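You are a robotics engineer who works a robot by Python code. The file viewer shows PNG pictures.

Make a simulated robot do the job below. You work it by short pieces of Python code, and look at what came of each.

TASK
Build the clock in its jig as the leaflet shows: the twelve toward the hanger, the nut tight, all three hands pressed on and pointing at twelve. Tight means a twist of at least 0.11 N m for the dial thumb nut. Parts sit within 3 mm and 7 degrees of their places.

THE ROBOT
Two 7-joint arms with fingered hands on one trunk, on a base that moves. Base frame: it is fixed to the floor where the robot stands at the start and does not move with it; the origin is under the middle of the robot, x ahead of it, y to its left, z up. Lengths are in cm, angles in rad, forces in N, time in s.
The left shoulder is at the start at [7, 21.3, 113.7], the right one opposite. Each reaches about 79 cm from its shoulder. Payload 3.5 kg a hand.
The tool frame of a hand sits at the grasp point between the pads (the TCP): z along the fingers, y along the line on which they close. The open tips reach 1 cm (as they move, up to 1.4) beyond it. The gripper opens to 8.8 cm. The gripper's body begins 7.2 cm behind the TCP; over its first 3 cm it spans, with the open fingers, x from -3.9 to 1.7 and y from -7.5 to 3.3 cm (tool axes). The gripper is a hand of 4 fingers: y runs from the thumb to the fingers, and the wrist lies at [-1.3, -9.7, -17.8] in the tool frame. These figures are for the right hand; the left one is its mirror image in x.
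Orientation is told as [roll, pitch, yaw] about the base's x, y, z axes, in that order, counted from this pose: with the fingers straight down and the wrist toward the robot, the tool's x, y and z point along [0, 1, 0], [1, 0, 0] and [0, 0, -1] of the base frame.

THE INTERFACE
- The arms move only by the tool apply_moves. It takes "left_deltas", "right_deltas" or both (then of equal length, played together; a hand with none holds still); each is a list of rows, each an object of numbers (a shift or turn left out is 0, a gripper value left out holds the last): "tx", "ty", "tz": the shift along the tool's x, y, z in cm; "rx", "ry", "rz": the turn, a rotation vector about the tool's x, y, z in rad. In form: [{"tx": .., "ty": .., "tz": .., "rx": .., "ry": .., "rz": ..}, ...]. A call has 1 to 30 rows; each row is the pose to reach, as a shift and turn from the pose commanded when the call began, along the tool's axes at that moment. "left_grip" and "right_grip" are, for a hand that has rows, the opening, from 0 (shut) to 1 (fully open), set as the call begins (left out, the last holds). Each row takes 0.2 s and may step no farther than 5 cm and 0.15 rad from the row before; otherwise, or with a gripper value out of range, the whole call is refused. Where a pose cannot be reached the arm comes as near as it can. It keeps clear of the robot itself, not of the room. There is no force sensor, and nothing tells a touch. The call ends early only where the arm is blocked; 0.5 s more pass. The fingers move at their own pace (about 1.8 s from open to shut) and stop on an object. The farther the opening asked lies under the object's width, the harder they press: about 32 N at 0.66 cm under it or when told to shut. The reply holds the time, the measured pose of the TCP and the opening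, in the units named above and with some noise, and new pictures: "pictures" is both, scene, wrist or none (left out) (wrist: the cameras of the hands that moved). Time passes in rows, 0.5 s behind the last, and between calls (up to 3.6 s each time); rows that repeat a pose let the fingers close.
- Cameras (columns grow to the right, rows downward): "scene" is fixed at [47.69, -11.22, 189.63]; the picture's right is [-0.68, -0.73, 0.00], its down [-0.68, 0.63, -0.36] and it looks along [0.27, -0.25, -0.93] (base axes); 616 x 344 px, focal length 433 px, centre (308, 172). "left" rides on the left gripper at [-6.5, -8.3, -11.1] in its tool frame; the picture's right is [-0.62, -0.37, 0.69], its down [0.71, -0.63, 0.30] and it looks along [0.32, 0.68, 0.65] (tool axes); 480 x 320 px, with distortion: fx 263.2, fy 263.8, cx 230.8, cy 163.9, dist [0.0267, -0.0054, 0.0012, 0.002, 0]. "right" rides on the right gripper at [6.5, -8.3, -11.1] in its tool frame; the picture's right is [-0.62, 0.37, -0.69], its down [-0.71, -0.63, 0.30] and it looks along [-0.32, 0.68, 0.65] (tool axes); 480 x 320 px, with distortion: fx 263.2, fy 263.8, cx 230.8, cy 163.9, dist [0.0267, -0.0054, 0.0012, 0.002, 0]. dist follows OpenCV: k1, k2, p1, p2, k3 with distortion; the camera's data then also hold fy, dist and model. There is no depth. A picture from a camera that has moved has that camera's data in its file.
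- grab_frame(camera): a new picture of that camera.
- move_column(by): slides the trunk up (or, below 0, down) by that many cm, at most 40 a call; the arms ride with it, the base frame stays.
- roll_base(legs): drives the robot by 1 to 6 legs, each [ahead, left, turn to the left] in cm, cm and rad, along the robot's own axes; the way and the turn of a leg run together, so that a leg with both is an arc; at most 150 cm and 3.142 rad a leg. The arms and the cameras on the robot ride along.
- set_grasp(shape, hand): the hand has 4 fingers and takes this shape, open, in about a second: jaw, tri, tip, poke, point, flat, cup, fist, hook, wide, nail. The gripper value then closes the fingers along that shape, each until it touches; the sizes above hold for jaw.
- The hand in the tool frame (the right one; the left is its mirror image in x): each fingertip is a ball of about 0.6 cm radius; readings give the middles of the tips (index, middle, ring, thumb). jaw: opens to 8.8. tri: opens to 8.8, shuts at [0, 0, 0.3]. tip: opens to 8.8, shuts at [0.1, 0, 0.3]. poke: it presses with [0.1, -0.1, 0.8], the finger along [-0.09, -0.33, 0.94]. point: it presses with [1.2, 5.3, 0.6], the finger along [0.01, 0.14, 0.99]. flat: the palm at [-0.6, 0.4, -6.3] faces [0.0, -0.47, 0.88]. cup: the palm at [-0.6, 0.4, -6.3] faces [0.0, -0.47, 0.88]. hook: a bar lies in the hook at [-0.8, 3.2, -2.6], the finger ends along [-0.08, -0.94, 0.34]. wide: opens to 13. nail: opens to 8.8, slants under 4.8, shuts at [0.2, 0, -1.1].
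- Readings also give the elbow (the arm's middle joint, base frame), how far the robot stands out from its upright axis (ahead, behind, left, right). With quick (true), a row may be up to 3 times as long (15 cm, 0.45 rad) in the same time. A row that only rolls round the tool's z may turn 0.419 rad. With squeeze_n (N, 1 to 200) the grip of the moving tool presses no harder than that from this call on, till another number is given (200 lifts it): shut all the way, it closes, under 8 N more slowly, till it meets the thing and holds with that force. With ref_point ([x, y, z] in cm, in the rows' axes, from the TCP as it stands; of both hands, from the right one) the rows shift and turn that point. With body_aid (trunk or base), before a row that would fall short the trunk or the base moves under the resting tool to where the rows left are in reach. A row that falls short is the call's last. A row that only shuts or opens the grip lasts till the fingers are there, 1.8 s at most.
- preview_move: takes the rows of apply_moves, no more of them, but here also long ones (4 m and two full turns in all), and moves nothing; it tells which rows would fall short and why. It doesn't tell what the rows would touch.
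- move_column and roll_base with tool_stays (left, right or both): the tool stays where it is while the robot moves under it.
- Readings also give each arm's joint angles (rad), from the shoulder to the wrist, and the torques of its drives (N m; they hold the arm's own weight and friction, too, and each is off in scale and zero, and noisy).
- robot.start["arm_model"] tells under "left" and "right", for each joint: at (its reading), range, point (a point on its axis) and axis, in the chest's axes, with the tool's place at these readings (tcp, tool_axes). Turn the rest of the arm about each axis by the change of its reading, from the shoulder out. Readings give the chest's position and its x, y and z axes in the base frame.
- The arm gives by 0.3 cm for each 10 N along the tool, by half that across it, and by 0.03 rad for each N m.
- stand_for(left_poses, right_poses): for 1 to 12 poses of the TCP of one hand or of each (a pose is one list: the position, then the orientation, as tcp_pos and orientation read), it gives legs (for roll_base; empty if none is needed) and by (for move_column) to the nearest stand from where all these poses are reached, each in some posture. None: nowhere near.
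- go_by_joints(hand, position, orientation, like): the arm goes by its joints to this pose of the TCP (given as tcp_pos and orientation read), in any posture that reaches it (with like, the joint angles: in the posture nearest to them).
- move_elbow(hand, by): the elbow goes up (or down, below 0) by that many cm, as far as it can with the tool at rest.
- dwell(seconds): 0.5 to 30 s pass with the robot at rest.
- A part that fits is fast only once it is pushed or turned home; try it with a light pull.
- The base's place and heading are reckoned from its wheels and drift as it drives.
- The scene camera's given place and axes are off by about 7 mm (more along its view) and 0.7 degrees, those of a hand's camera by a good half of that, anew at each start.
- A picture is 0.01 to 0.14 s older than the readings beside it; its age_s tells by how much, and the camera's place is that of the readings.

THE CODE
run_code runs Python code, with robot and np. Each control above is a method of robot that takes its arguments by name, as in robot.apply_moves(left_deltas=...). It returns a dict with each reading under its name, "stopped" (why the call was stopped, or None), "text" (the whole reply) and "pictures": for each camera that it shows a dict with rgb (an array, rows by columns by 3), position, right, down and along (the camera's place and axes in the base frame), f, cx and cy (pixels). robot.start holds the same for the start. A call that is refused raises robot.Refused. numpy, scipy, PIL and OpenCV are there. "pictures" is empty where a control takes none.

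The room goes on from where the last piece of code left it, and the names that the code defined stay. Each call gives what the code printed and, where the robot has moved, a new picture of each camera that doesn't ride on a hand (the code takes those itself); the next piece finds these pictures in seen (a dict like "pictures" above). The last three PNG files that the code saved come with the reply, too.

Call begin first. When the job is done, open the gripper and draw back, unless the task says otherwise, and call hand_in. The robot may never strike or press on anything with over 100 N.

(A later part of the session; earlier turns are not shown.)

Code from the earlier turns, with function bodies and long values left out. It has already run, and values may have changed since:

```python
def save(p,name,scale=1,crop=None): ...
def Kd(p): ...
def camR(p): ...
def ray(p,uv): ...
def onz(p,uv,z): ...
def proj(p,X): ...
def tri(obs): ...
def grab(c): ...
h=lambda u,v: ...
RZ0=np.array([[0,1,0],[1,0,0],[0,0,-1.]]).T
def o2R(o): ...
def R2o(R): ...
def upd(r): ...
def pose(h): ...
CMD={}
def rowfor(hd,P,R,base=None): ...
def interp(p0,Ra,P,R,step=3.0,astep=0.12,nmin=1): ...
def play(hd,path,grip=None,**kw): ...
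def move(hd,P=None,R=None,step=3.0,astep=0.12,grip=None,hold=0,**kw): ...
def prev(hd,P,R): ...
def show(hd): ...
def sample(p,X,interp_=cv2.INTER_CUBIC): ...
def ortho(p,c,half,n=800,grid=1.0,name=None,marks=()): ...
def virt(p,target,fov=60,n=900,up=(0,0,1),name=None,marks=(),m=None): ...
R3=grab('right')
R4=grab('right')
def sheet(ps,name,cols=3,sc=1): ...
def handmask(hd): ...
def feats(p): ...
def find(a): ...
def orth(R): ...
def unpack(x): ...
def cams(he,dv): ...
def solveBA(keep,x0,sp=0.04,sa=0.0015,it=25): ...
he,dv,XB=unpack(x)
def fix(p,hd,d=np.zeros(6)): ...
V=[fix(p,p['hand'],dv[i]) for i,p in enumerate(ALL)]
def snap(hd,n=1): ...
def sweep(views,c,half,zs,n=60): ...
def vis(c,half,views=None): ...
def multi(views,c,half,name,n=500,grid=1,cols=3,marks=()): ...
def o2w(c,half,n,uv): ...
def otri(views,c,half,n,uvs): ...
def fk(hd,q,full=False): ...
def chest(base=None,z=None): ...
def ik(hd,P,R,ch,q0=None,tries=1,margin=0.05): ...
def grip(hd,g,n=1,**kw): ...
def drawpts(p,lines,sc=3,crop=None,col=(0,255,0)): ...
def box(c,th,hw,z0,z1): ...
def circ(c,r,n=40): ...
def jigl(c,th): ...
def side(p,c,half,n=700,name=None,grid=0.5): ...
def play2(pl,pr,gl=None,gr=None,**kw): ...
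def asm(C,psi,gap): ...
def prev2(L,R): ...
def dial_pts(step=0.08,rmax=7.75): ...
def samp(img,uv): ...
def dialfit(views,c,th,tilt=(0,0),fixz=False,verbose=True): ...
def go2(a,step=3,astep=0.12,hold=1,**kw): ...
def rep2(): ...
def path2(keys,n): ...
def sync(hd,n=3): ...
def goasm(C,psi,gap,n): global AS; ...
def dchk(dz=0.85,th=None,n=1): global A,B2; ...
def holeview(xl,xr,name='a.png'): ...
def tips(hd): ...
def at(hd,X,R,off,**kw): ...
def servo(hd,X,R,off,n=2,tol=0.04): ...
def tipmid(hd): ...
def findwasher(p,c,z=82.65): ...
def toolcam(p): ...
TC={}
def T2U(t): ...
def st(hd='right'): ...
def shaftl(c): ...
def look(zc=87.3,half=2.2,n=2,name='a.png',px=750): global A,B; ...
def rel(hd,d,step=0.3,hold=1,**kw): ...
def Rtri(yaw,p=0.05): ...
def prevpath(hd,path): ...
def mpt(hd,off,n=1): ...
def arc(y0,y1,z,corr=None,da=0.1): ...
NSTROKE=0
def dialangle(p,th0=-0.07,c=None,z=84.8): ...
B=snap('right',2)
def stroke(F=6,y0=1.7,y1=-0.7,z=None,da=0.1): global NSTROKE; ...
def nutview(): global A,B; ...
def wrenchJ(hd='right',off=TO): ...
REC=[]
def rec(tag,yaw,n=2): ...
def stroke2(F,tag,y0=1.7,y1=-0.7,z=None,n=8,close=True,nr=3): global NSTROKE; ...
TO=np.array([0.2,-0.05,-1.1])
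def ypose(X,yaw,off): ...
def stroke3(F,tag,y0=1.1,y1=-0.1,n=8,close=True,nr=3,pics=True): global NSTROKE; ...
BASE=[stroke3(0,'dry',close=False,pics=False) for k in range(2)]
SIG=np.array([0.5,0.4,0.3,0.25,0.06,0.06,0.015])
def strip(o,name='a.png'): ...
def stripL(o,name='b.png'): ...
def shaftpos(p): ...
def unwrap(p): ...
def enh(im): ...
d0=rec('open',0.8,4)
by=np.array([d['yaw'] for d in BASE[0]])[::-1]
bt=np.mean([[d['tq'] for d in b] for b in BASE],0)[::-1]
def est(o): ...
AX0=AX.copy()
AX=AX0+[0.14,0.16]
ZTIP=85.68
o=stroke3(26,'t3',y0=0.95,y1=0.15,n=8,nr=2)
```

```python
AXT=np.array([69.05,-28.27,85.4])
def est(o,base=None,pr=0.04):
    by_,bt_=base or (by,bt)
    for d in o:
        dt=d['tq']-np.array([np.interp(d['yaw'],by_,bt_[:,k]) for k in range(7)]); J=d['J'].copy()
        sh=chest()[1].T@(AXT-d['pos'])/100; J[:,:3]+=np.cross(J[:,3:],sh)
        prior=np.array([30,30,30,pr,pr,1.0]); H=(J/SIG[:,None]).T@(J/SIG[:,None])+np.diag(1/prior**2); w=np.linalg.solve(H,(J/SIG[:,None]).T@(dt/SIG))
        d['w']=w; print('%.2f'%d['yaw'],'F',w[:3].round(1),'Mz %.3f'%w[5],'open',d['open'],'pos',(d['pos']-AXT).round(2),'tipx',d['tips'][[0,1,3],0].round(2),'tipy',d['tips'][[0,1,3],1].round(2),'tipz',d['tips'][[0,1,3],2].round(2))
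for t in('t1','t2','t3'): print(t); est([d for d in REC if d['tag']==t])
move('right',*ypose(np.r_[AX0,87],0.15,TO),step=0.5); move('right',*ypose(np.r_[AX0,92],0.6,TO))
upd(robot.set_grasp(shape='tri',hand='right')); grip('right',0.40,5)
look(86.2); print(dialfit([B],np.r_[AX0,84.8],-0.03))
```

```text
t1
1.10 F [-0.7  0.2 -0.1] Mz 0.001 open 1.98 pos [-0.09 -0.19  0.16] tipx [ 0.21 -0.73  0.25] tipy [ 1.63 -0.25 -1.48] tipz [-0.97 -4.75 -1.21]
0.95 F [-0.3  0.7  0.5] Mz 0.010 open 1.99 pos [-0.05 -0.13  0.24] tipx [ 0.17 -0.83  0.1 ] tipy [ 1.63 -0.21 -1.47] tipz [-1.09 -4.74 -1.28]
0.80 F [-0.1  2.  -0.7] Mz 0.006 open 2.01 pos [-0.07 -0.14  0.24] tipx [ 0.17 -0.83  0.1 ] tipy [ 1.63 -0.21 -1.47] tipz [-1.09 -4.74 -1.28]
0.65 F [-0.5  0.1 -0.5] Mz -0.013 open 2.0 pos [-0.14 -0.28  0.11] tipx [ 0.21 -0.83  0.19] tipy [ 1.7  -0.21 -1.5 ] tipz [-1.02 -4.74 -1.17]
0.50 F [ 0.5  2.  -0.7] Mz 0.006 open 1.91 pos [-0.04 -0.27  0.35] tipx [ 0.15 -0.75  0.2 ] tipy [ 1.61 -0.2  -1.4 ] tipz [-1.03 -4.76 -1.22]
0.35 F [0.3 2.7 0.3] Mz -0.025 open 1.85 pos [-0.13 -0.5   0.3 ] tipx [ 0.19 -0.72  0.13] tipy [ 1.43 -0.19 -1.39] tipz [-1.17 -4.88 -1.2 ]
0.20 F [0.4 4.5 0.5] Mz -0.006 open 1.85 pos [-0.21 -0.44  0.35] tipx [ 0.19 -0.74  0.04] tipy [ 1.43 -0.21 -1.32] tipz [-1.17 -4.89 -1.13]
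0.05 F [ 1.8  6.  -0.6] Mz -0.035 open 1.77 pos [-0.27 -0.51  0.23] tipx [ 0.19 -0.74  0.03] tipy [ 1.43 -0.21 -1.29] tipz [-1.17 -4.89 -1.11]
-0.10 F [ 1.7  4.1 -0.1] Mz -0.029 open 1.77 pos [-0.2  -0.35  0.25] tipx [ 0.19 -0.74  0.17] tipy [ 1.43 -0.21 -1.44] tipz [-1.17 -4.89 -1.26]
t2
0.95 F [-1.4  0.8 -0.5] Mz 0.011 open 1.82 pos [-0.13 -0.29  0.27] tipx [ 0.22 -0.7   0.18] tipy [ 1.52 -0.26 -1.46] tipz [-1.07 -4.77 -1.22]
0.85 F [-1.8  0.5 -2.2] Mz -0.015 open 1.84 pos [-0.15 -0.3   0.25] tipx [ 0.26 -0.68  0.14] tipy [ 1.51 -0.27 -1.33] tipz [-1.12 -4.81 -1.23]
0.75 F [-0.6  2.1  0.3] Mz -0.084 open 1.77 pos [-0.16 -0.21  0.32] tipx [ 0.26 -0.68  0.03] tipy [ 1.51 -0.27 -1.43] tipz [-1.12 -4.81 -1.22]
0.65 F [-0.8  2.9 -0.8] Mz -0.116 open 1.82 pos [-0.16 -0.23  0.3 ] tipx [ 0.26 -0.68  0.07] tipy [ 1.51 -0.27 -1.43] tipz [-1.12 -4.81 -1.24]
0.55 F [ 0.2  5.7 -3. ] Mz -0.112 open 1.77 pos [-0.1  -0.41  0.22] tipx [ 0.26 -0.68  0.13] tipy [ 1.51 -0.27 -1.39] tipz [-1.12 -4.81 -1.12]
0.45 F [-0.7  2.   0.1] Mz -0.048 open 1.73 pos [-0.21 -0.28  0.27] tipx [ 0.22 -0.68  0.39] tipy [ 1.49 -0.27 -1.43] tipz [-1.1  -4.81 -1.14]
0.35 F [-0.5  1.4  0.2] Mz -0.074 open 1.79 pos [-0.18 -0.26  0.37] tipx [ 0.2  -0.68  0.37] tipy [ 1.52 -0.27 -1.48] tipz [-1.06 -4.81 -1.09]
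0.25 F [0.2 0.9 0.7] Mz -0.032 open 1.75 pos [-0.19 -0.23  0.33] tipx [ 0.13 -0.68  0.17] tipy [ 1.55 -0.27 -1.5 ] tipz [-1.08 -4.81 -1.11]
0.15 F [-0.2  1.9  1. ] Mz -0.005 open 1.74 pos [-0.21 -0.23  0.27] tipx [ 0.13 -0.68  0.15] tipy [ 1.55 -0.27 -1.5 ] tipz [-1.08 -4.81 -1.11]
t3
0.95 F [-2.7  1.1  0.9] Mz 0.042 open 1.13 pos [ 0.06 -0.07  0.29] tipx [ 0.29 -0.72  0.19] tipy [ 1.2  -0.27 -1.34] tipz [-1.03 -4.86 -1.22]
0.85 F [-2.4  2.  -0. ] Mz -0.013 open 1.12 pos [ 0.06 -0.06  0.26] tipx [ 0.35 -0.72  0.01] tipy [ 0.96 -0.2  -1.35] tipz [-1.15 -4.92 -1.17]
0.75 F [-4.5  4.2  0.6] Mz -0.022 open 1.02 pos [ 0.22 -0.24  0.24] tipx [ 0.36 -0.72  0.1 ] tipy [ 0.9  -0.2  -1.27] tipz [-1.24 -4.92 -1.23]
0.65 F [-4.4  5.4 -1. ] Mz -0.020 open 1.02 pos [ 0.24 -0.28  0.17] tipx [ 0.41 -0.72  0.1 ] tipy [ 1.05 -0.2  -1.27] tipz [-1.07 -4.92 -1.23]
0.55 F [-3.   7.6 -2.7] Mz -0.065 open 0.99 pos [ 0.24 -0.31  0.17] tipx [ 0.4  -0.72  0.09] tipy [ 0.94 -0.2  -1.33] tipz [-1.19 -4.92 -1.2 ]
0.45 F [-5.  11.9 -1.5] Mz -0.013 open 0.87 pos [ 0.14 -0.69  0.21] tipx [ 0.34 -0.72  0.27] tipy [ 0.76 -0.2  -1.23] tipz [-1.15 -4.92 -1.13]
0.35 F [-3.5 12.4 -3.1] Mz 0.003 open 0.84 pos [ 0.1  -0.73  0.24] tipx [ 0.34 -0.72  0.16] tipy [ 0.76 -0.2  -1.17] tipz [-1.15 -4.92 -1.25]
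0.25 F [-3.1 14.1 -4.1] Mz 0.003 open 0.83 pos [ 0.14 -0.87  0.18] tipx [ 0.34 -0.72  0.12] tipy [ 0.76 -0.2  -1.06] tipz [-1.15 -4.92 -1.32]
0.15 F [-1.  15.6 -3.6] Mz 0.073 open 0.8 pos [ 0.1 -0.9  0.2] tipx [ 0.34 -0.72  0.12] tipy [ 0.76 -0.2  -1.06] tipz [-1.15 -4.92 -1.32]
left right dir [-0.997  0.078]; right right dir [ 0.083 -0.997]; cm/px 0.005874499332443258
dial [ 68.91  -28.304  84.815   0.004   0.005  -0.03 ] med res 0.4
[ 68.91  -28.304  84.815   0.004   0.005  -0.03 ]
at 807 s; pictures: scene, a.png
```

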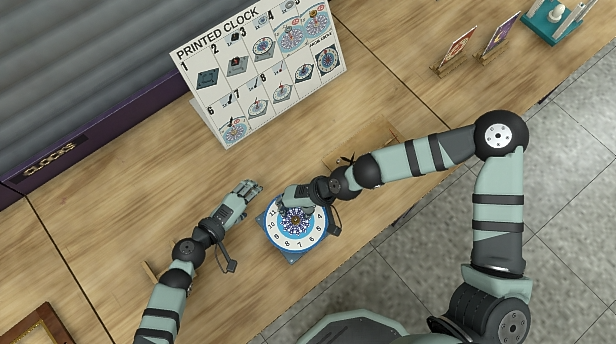

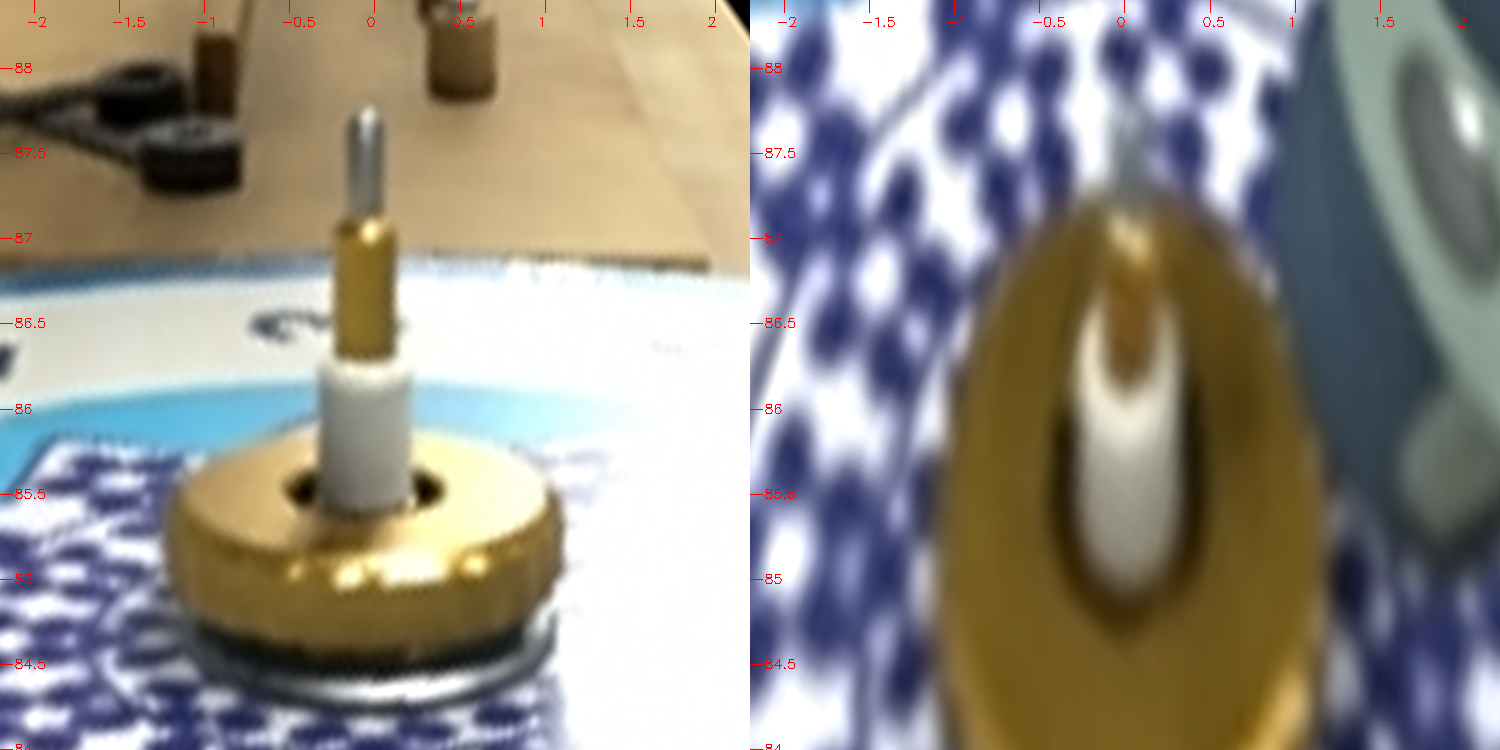

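```python
ROLL=0.0; TO=np.array([0.0,0.1,0.3]); AX=AX0+[0.08,0.1]; ZTIP=85.8
def stroke4(F,tag,ys,press=0.0,close=True,nr=1,pics=True,da=0.16):
    global NSTROKE
    z=ZTIP; yc=R2o(CMD['right'][1])[2]; y0=ys[0]
    if CMD['right'][0][2]>z+3: move('right',*ypose(np.r_[AX,z+0.5],yc,TO),step=1.2)
    play('right',[ypose(np.r_[AX,z+0.4],yc,TO)]+arc(yc,y0+0.1,z+0.4,da=0.12)+arc(y0+0.1,y0,z,da=0.05)+[ypose(np.r_[AX,z],y0,TO)])
    if close: grip('right',0,3,squeeze_n=F)
    out=[]
    for a,b in zip(np.r_[y0,ys[:-1]],ys):
        play('right',arc(a,b,z-press,da=da) if a!=b else [ypose(np.r_[AX,z-press],b,TO)])
        d=rec(tag,b,nr); out.append(d)
        if pics: d['R']=fix(grab('right'),'right'); d['R']['tcp']=pose('right'); d['L']=fix(grab('left'),'left')
    if close: play('right',[ypose(np.r_[AX,z],ys[-1],TO)]); grip('right',0.40,1); NSTROKE+=1
    return out
YS=np.round(1.0-0.15*np.arange(9),3)
B3=[stroke4(0,'dry3',YS,close=False,nr=3,pics=False) for k in range(2)]
base3=(YS[::-1],np.mean([[d['tq'] for d in b] for b in B3],0)[::-1])
o=stroke4(12,'u1',YS,press=0.15); est(o,base3); stripL(o); print(dialangle(o[-1]['R'],c=AX0))
```

```text
1.00 F [-1.  -0.4 -0.7] Mz 0.039 open 1.69 pos [-0.07 -0.18  0.28] tipx [ 0.79 -0.65 -0.03] tipy [ 1.42  1.33 -1.54] tipz [0.29 0.31 0.14]
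0.85 F [ 0.4  0.4 -1.3] Mz -0.024 open 1.75 pos [-0.02 -0.06  0.26] tipx [ 0.76 -0.77 -0.13] tipy [ 1.47  1.27 -1.5 ] tipz [0.34 0.28 0.26]
0.70 F [ 0.2 -1.8  0.1] Mz -0.052 open 1.68 pos [-0.03 -0.08  0.3 ] tipx [ 0.76 -0.73 -0.07] tipy [ 1.44  1.2  -1.37] tipz [0.25 0.35 0.24]
0.55 F [-1.4 -0.1 -0.4] Mz -0.091 open 1.7 pos [ 0.06 -0.16  0.24] tipx [ 0.71 -0.76 -0.07] tipy [ 1.42  1.14 -1.37] tipz [0.37 0.32 0.24]
0.40 F [-0.8  2.3 -2.2] Mz -0.107 open 1.77 pos [-0.01 -0.38  0.28] tipx [ 0.77 -0.68 -0.2 ] tipy [ 1.39  1.16 -1.44] tipz [0.26 0.21 0.07]
0.25 F [-1.9  3.4 -2.5] Mz -0.186 open 1.69 pos [-0.   -0.17  0.31] tipx [ 0.78 -0.68 -0.31] tipy [ 1.28  1.16 -1.42] tipz [0.32 0.21 0.06]
0.10 F [ 0.1  1.7 -9.4] Mz -0.078 open 1.49 pos [ 0.03 -0.07  0.61] tipx [ 0.72 -0.79 -0.23] tipy [ 0.93  0.99 -0.98] tipz [0.19 0.18 0.07]
-0.05 F [-1.6  2.8 -7.9] Mz -0.090 open 1.23 pos [ 0.05 -0.06  0.66] tipx [ 0.73 -0.68 -0.47] tipy [ 0.87  1.13 -0.98] tipz [0.17 0.28 0.08]
-0.20 F [-1.6  0.2 -8.8] Mz -0.063 open 1.19 pos [0.08 0.01 0.6 ] tipx [ 0.73 -0.68 -0.62] tipy [ 0.87  1.13 -1.02] tipz [0.17 0.28 0.1 ]
(np.float64(31.94605827331543), array([ 68.856, -28.322,  -0.043]))
at 856 s; pictures: scene, b.png
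```

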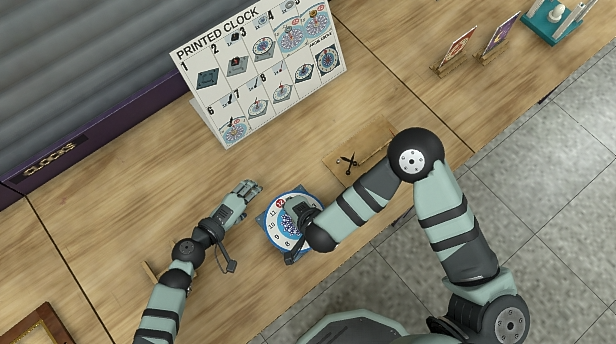

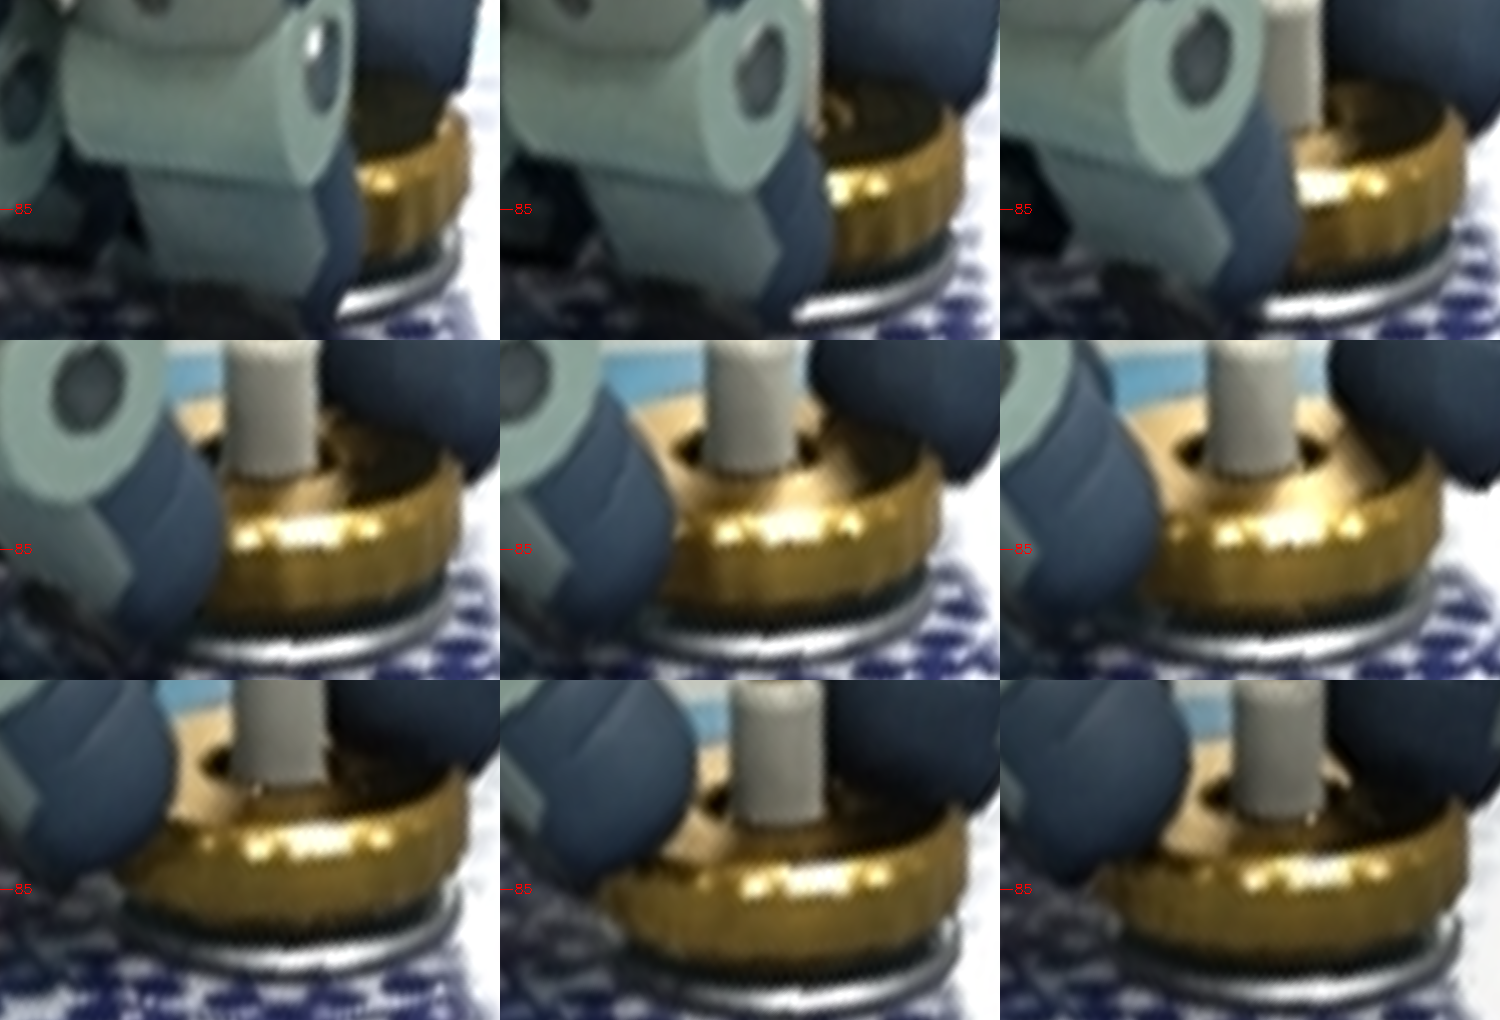

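```python
Y2=YS[2:]
o=stroke4(14,'u2',Y2,press=0.25); est(o,base3); stripL(o,'a.png'); print(dialangle(o[-1]['R'],c=AX0))
o=stroke4(16,'u3',Y2,press=0.3); est(o,base3); stripL(o,'b.png'); print(dialangle(o[-1]['R'],c=AX0))
```

```text
0.70 F [  0.6   3.3 -11.4] Mz -0.007 open 1.34 pos [-0.05 -0.15  0.61] tipx [ 0.64 -0.82 -0.03] tipy [ 1.09  1.11 -0.95] tipz [0.23 0.28 0.11]
0.55 F [ 0.   0.3 -8.7] Mz -0.137 open 1.24 pos [-0.03  0.02  0.65] tipx [ 0.71 -0.82 -0.24] tipy [ 1.05  1.11 -0.81] tipz [0.15 0.28 0.09]
0.40 F [-0.4 -1.6 -7.8] Mz -0.146 open 1.22 pos [-0.08  0.1   0.66] tipx [ 0.75 -0.76 -0.51] tipy [ 0.89  1.16 -0.87] tipz [0.17 0.27 0.04]
0.25 F [ 1.3  0.1 -9.9] Mz -0.162 open 1.23 pos [-0.05  0.1   0.64] tipx [ 0.75 -0.76 -0.58] tipy [ 0.89  1.16 -0.77] tipz [0.17 0.27 0.1 ]
0.10 F [-0.7 -0.8 -8.6] Mz -0.190 open 1.19 pos [0.02 0.1  0.53] tipx [ 0.73 -0.76 -0.76] tipy [ 0.92  1.16 -0.78] tipz [0.14 0.27 0.  ]
-0.05 F [-1.7 -0.6 -8.6] Mz -0.173 open 1.18 pos [0.21 0.1  0.54] tipx [ 0.7  -0.73 -0.9 ] tipy [ 0.73  1.11 -0.71] tipz [ 0.12  0.24 -0.04]
-0.20 F [-2.8 -0.  -9.2] Mz -0.209 open 1.17 pos [0.23 0.04 0.56] tipx [ 0.7  -0.73 -0.9 ] tipy [ 0.73  1.11 -0.71] tipz [ 0.12  0.24 -0.04]
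(np.float64(33.18245315551758), array([ 68.964, -28.347,  -0.054]))
0.70 F [  1.6   2.4 -14.9] Mz 0.099 open 1.25 pos [ 0.08 -0.11  0.7 ] tipx [ 0.75 -0.72  0.06] tipy [ 0.98  1.06 -0.97] tipz [0.2  0.28 0.11]
0.55 F [-0.8 -0.3 -9.6] Mz -0.123 open 1.25 pos [-0.02 -0.1   0.65] tipx [ 0.71 -0.72 -0.09] tipy [ 0.81  1.06 -1.11] tipz [0.17 0.28 0.09]
0.40 F [  0.8  -0.4 -10.7] Mz -0.159 open 1.23 pos [0.17 0.08 0.53] tipx [ 0.75 -0.73 -0.34] tipy [ 0.81  1.13 -0.96] tipz [0.17 0.27 0.07]
0.25 F [  0.8  -0.1 -10.8] Mz -0.118 open 1.24 pos [0.04 0.21 0.61] tipx [ 0.69 -0.73 -0.61] tipy [ 0.77  1.13 -1.02] tipz [ 0.17  0.27 -0.07]
0.10 F [-0.9 -1.4 -7.6] Mz -0.209 open 1.22 pos [0.07 0.22 0.6 ] tipx [ 0.69 -0.73 -0.7 ] tipy [ 0.77  1.13 -1.01] tipz [ 0.17  0.27 -0.05]
-0.05 F [-1.4 -1.5 -8.4] Mz -0.189 open 1.22 pos [0.09 0.17 0.58] tipx [ 0.69 -0.73 -0.8 ] tipy [ 0.77  1.13 -0.95] tipz [0.17 0.27 0.01]
-0.20 F [-3.1 -1.6 -8.2] Mz -0.264 open 1.21 pos [0.28 0.02 0.43] tipx [ 0.69 -0.73 -0.9 ] tipy [ 0.77  1.13 -0.88] tipz [0.17 0.27 0.03]
(np.float64(32.57577133178711), array([ 69.005, -28.407,  -0.038]))
at 877 s; pictures: scene, a.png, b.png
```

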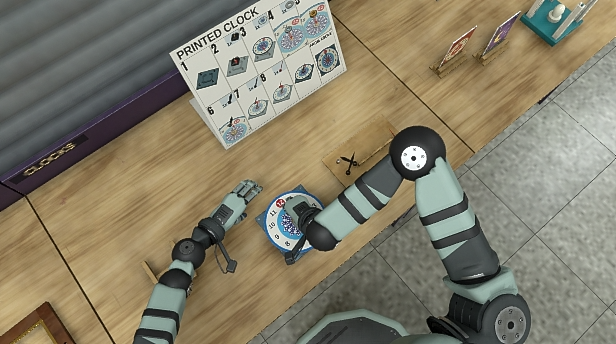

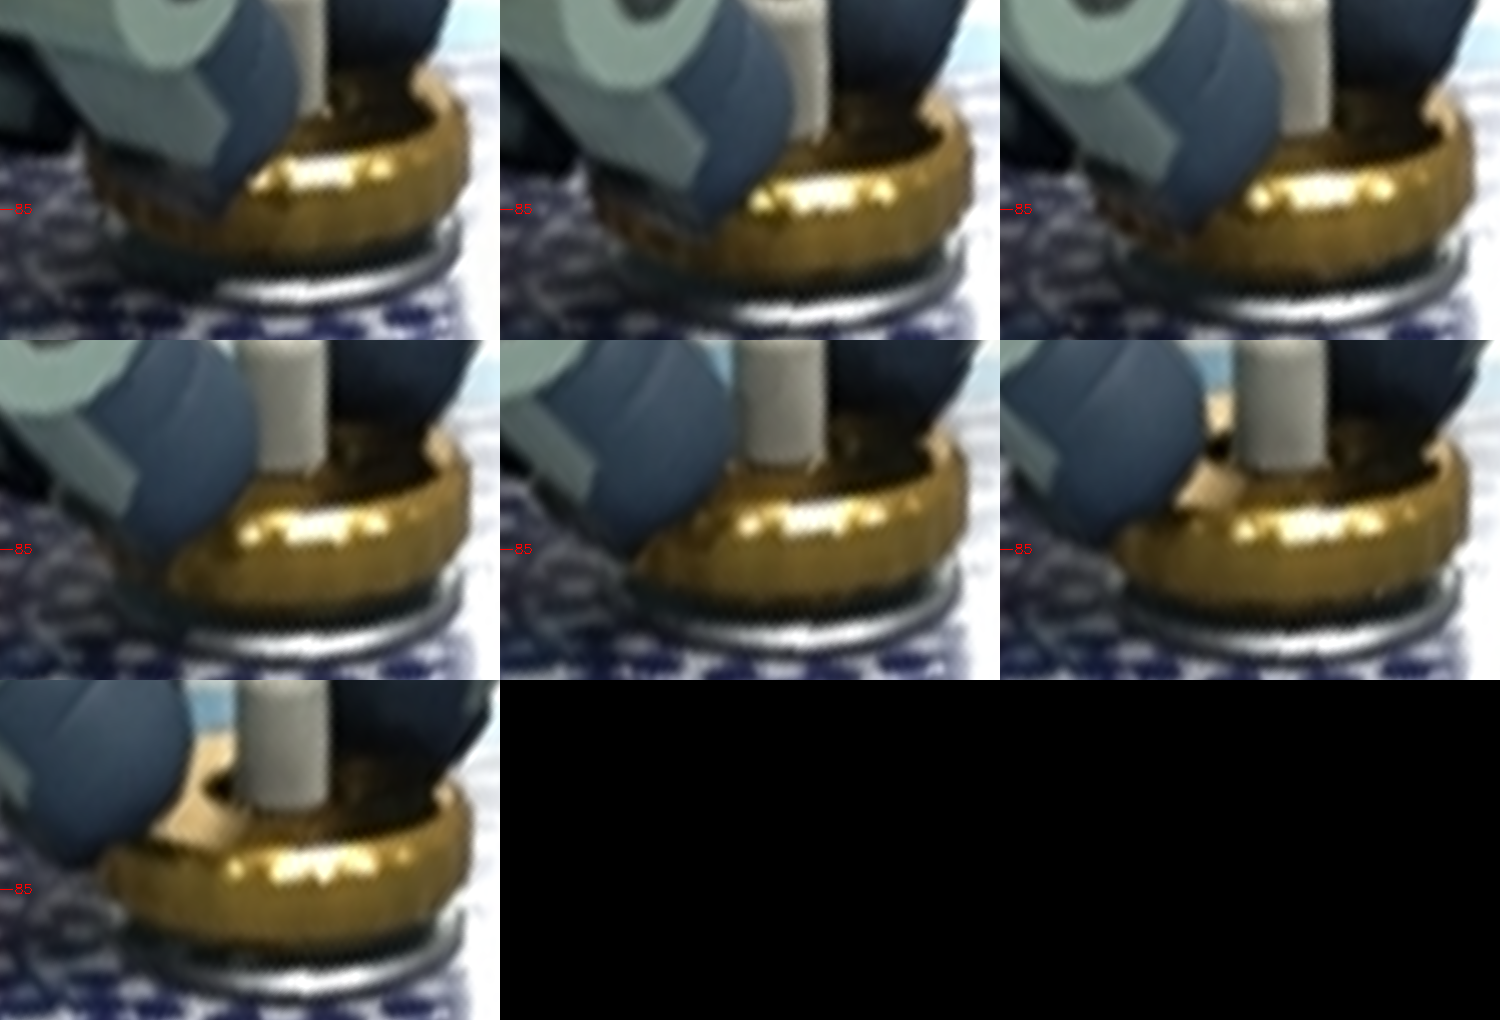

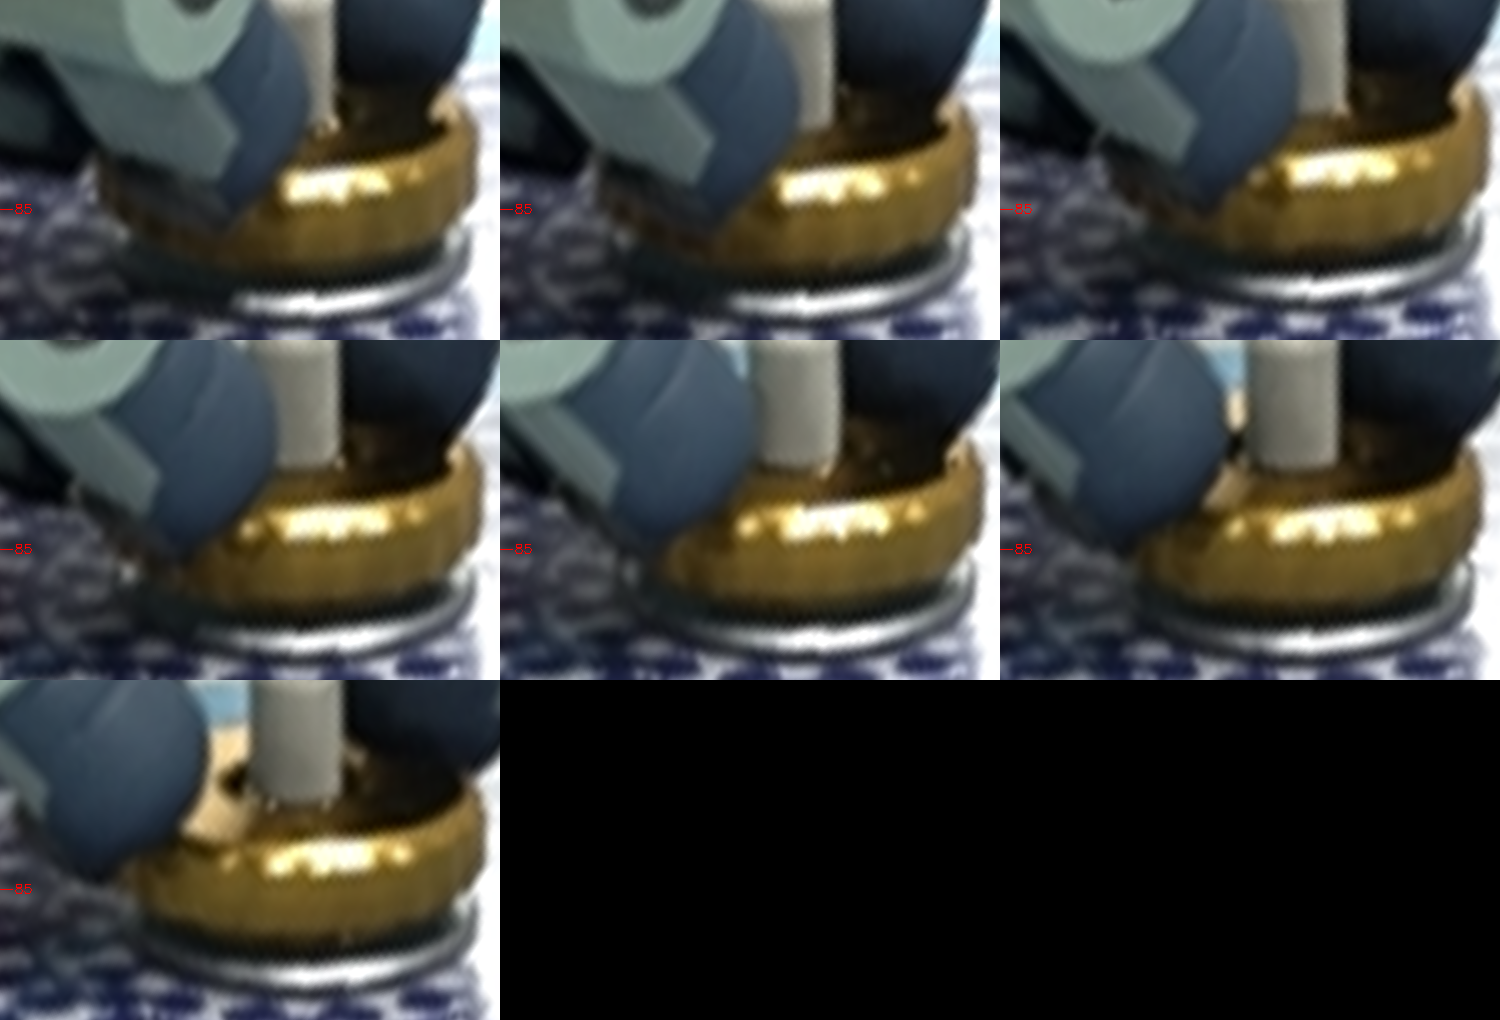

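```python
move('right',*ypose(np.r_[AX0,91],-0.2,TO),step=1.5); move('right',*ypose(np.r_[AX0,92],0.4,TO),grip=0.9,hold=3)
B=snap('right',2); print(dialfit([B],np.r_[AX0,84.8],-0.04))
move('left',[78,-18,97],[0,-0.55,-1.35]); move('left',[70,-5,99],[0,-0.2,-0.6])
move('right',[74,-48,95],[0,0,0]); 
H=[]
for P,oo in [([76,-55,87.5],[0,0,0]),([79.5,-56,88.5],[0,-0.7,0.0]),([76,-43,88.5],[0,-0.7,1.0])]:
    print(prev('right',P,oo)[:100]); move('right',np.array(P)+[0,0,3],oo); move('right',P,oo,hold=1); H.append(snap('right',4)); print(H[-1]['position'])
sheet([virt(p,[71.5,-50.3,83],32,600)['rgb'] for p in H],'a.png',3)
sheet([virt(p,c,16,600)['rgb'] for p,c in((V[0],[70.5,-56,83.6]),(R3,[101,-28,86]))][:1]+[virt(R4,[100.5,-35.5,92.5],14,600)['rgb'],virt(R4,[99,-33,86],18,600)['rgb']],'b.png',3)
```

```text
dial [ 68.944 -28.326  84.815   0.004  -0.     -0.031] med res 0.48
[ 68.944 -28.326  84.815   0.004  -0.     -0.031]
every row is in reach
right fingertips at the last pose, as now bent (base frame): [[80.6, -54.4, 87
[ 67.494 -48.61   99.021]
every row is in reach
right fingertips at the last pose, as now bent (base frame): [[83.3, -55.4, 91
[ 65.757 -49.579  91.946]
every row is in reach
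right fingertips at the last pose, as now bent (base frame): [[77.3, -39.6, 91
[ 63.041 -51.066  91.915]
at 896 s; pictures: scene, a.png, b.png
```

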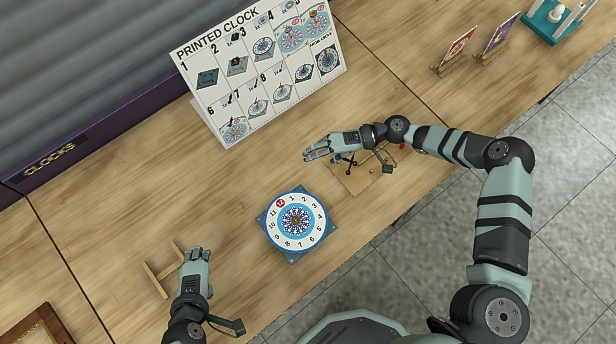

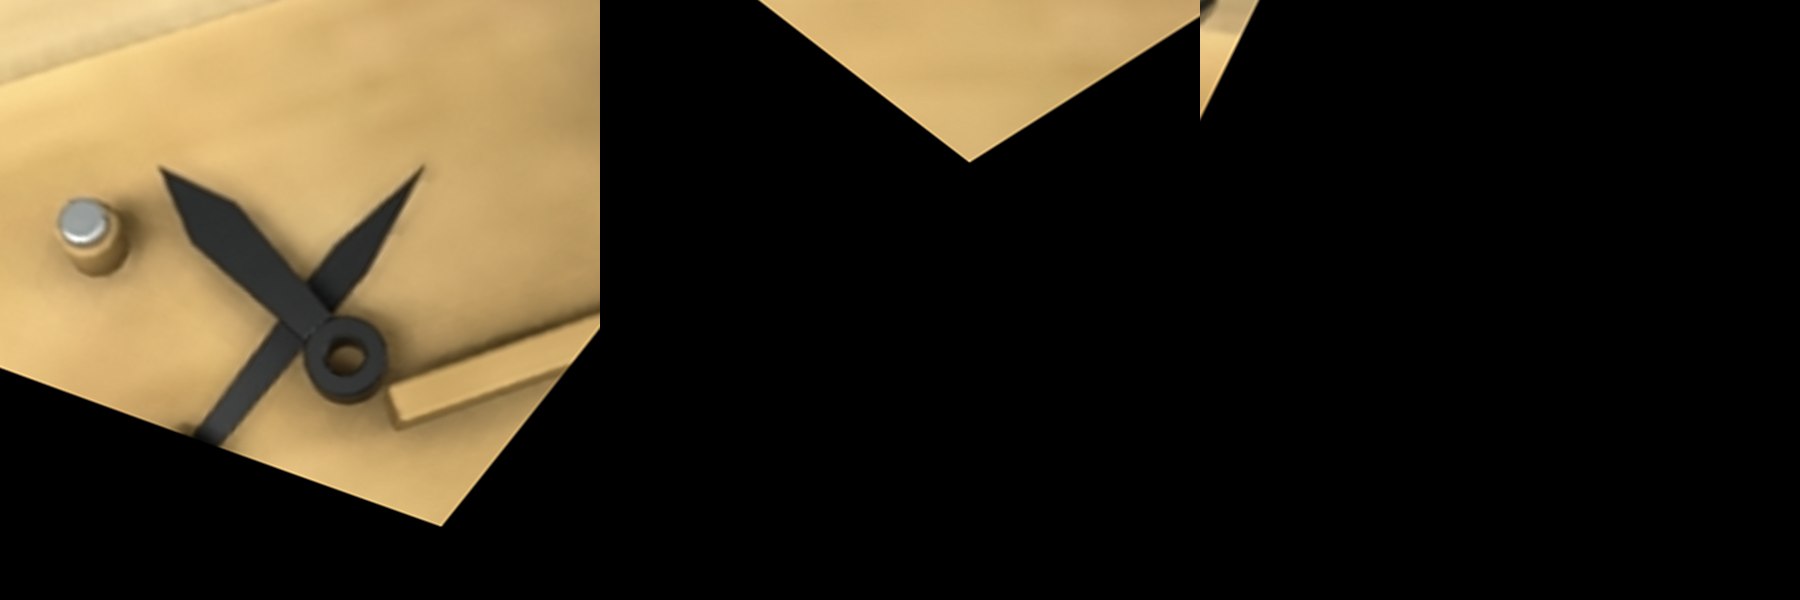

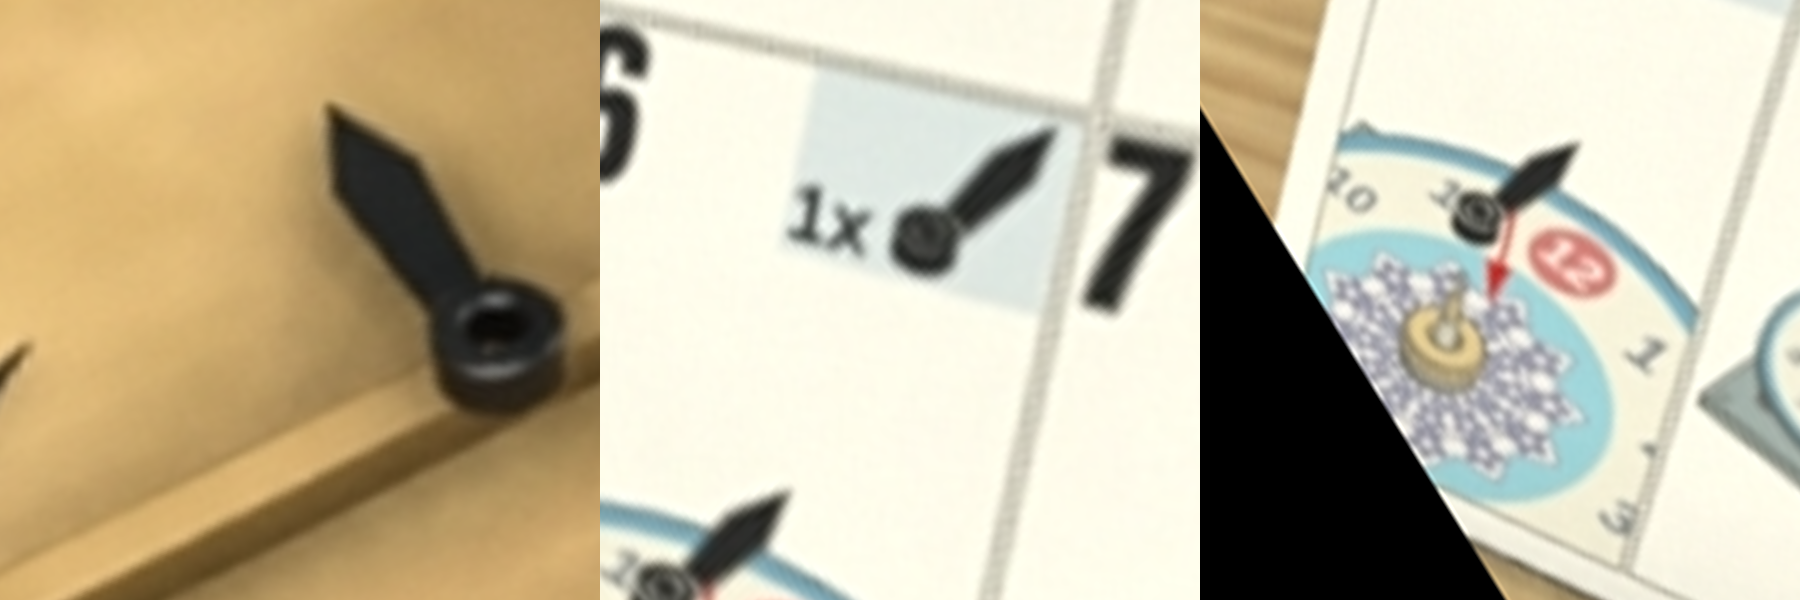

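```python
def campose(hd,o,target,d,uv):
    R=o2R(o); Rc,Pc=TC[hd]; Rw_=R@RZ0.T@Rc; off=R@RZ0.T@Pc
    v=Rw_@np.array([(uv[0]-230.8)/263.2,(uv[1]-163.9)/263.8,1]); v/=np.linalg.norm(v); C=np.array(target)-d*v
    return C-off,R,C
upd(robot.set_grasp(shape='nail',hand='right')); grip('right',0.2,5)
tg=[71.5,-50.2,83]
for oo,d,uv in [([0,-0.7,0.0],15,(130,190)),([0,-0.7,1.0],15,(130,190)),([0,-0.7,-0.7],15,(130,190)),([0,-0.7,1.5],15,(130,190)),([0,-0.9,1.5],17,(130,190))]:
    P,R,C=campose('right',oo,tg,d,uv); print(oo,P,C,(P+R@np.array([0,-4.3,-1.6]))[2],prev('right',P,R)[:120].split('\n')[0])
```

```text
[0, -0.7, 0.0] [ 71.649 -54.529  85.486] [ 57.886 -47.942  88.879] 83.93965794214988 every row is in reach
[0, -0.7, 1.0] [ 75.223 -52.414  85.486] [ 62.244 -60.436  88.879] 83.93965794214988 every row is in reach
[0, -0.7, -0.7] [ 68.825 -53.607  85.486] [ 62.542 -39.702  88.879] 83.93965794214988 right hand would fall short: row 1 (row 1: joint 5, 7 at its end (1 is at the shoulder); short by 0.6 cm and 0.105 rad; 
[0, -0.7, 1.5] [ 75.829 -50.358  85.486] [ 68.284 -63.62   88.879] 83.93965794214988 right hand would fall short: row 1 (row 1: the arm is stretched; short by 1.0 cm and 0.07 rad; the last pose is in reach
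[0, -0.9, 1.5] [ 75.356 -52.762  85.874] [ 67.784 -66.423  86.465] 83.49993513663269 right hand would fall short: row 1 (row 1: the arm is stretched; short by 3.0 cm and 0.157 rad; no clear posture reaches
at 900 s; pictures: scene
```

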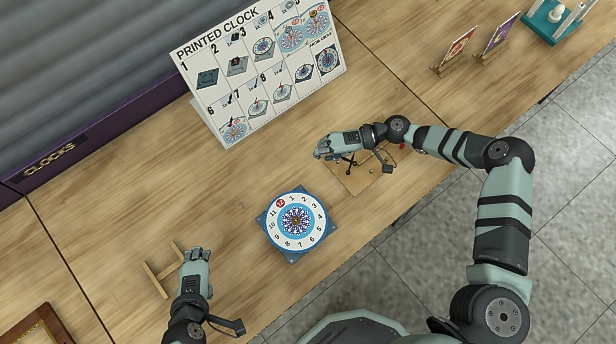

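```python
H=[]
for P,oo in [([76.5,-51.5,88.2],[0,-0.7,1.1]),([72.5,-54,88.2],[0,-0.7,0.0])]:
    print(prev('right',P,oo)[:100].split('\n')[0]); move('right',np.array(P)+[0,0,3],oo); move('right',P,oo,hold=1); H.append(snap('right',5)); print(H[-1]['position'])
def gam(im,g=0.55): return (255*(im/255.)**g).astype('u1')
sheet([gam(virt(p,[71.5,-50.0,83],28,850)['rgb']) for p in H],'a.png',2)
move('right',[76,-50,94],[0,-0.5,0.2])
P,R,C=campose('right',[0,-0.6,0.35],[101.5,-39.5,90.5],19,(130,110)); print(P,C,prev('right',P,R)[:300])
```

```text
every row is in reach
[ 64.602 -61.149  91.616]
every row is in reach
[ 58.886 -47.82   91.335]
[ 99.659 -48.193  91.56 ] [ 84.855 -46.584  96.309] every row is in reach
right fingertips at the last pose, as now bent (base frame): [[100.2, -47.8, 93.2], [97.6, -49.8, 94.6], [97.4, -51.3, 95.1], [97.8, -48.7, 91.7]]
at 907 s; pictures: scene, a.png
```

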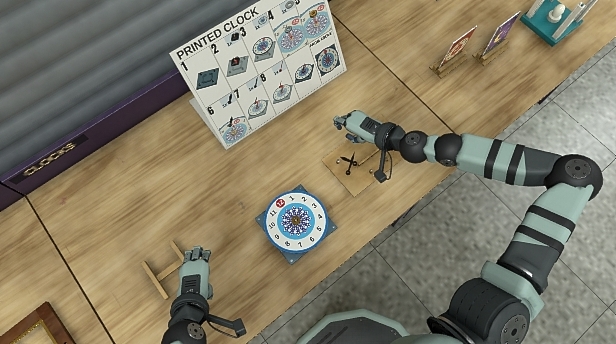

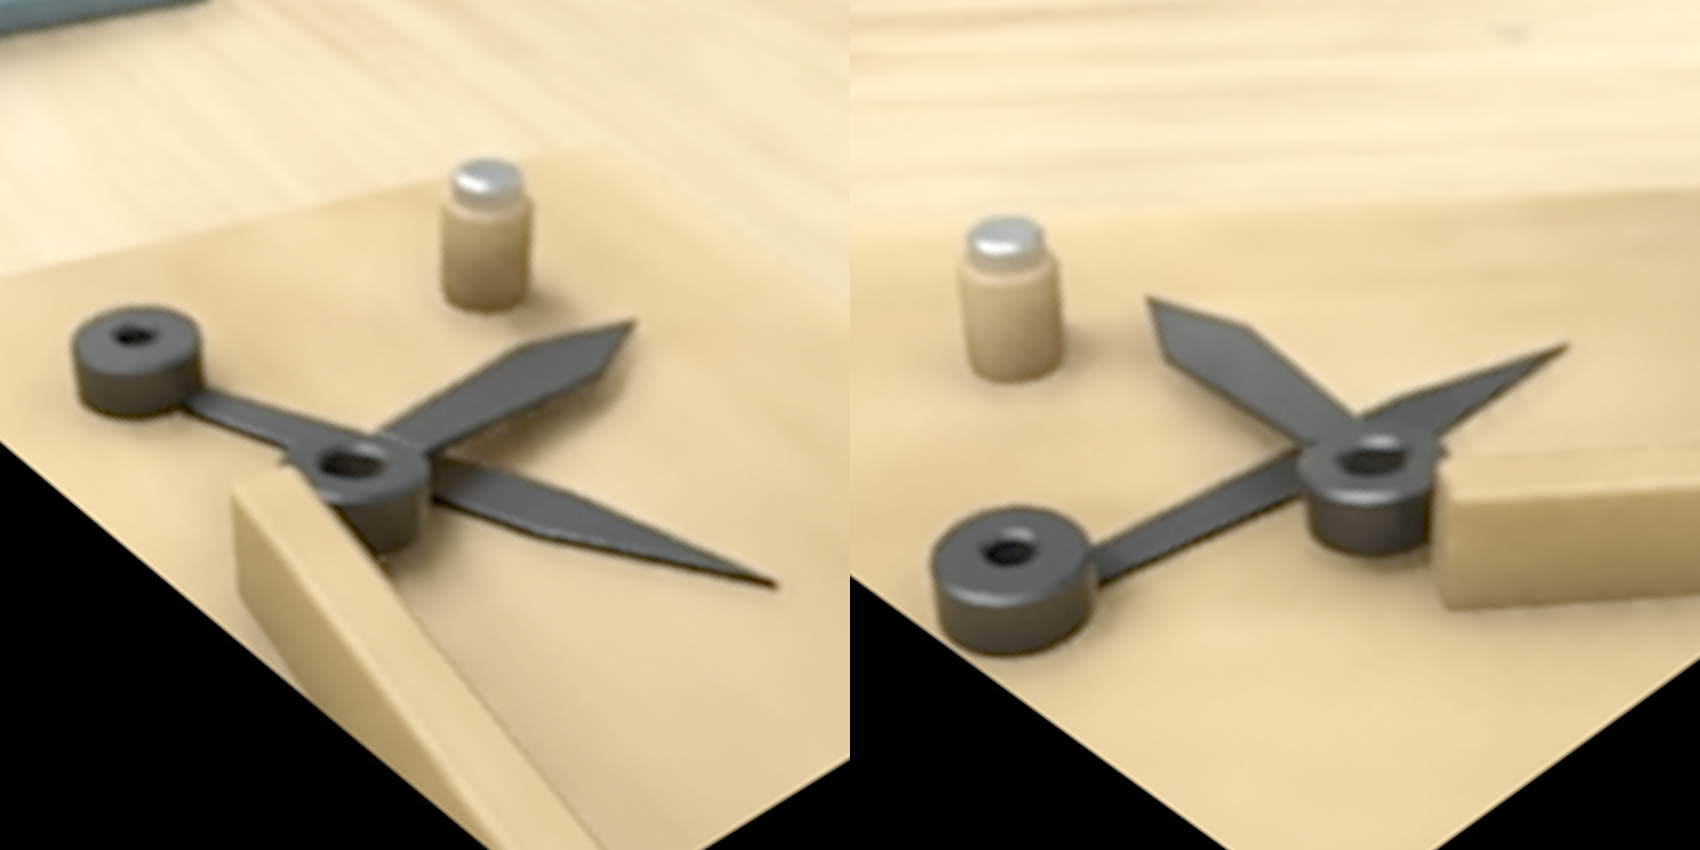

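```python
m=(XB[:,0]>94)&(XB[:,0]<112)&(XB[:,2]>83.5)&(XB[:,1]<-28)&(XB[:,1]>-70); Q=XB[m]
for i in range(4):
    c=Q.mean(0); n=np.linalg.svd(Q-c)[2][2]; d=(Q-c)@n; Q=Q[np.abs(d)<2.0*d.std()]
n=n*np.sign(n[2]); LC,LN=c,n; print(LC,LN,len(Q))
def onplane(p,uv):
    o,v=ray(p,uv); return o+v*((LC-o)@LN)/(v@LN)
q=virt(R4,[103,-40,91],70,1100,m=1000); ic=onplane(fix(dict(q,fixed=True),'right'),(440,465)); print(ic)
P,R,C=campose('right',[0,-0.45,0.35],ic+[0,-2,-2],22,(150,120)); print(P,C,[(P+R@np.array(t)-LC)@LN for t in[(0,1.5,-.5),(0,4,-3),(-3,3,-3)]],prev('right',P,R)[:100])
```

```text
[102.138 -49.049  95.277] [-0.862  0.079  0.501] 702
[101.998 -35.552  92.903]
[ 97.109 -45.913  93.464] [ 83.112 -44.01  100.156] [np.float64(3.3392296527457375), np.float64(4.102680904765663), np.float64(3.4792517500441873)] every row is in reach
right fingertips at the last pose, as now bent (base frame): [[97.9, -45.5, 95
at 907 s; pictures: scene
```

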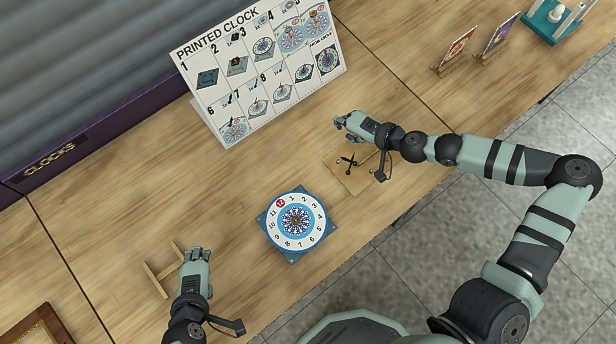

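```python
move('right',P-[6,0,0],R); move('right',P,R,step=1.5,hold=1); LF=snap('right',6); move('right',P-[12,0,-1],R)
ux=np.cross([0,0,1.],LN);ux/=np.linalg.norm(ux);uy=np.cross(LN,ux)
def leaf(p,c,hw,hh,n):
    a=np.linspace(-hw,hw,n);b=np.linspace(hh,-hh,int(n*hh/hw)); return sample(p,c+a[None,:,None]*ux+b[:,None,None]*uy)
save(gam(leaf(LF,ic+ux*2.5-uy*3.5,8,6,1500),0.7),'a.png')
```

```text
at 912 s; pictures: scene, a.png
```

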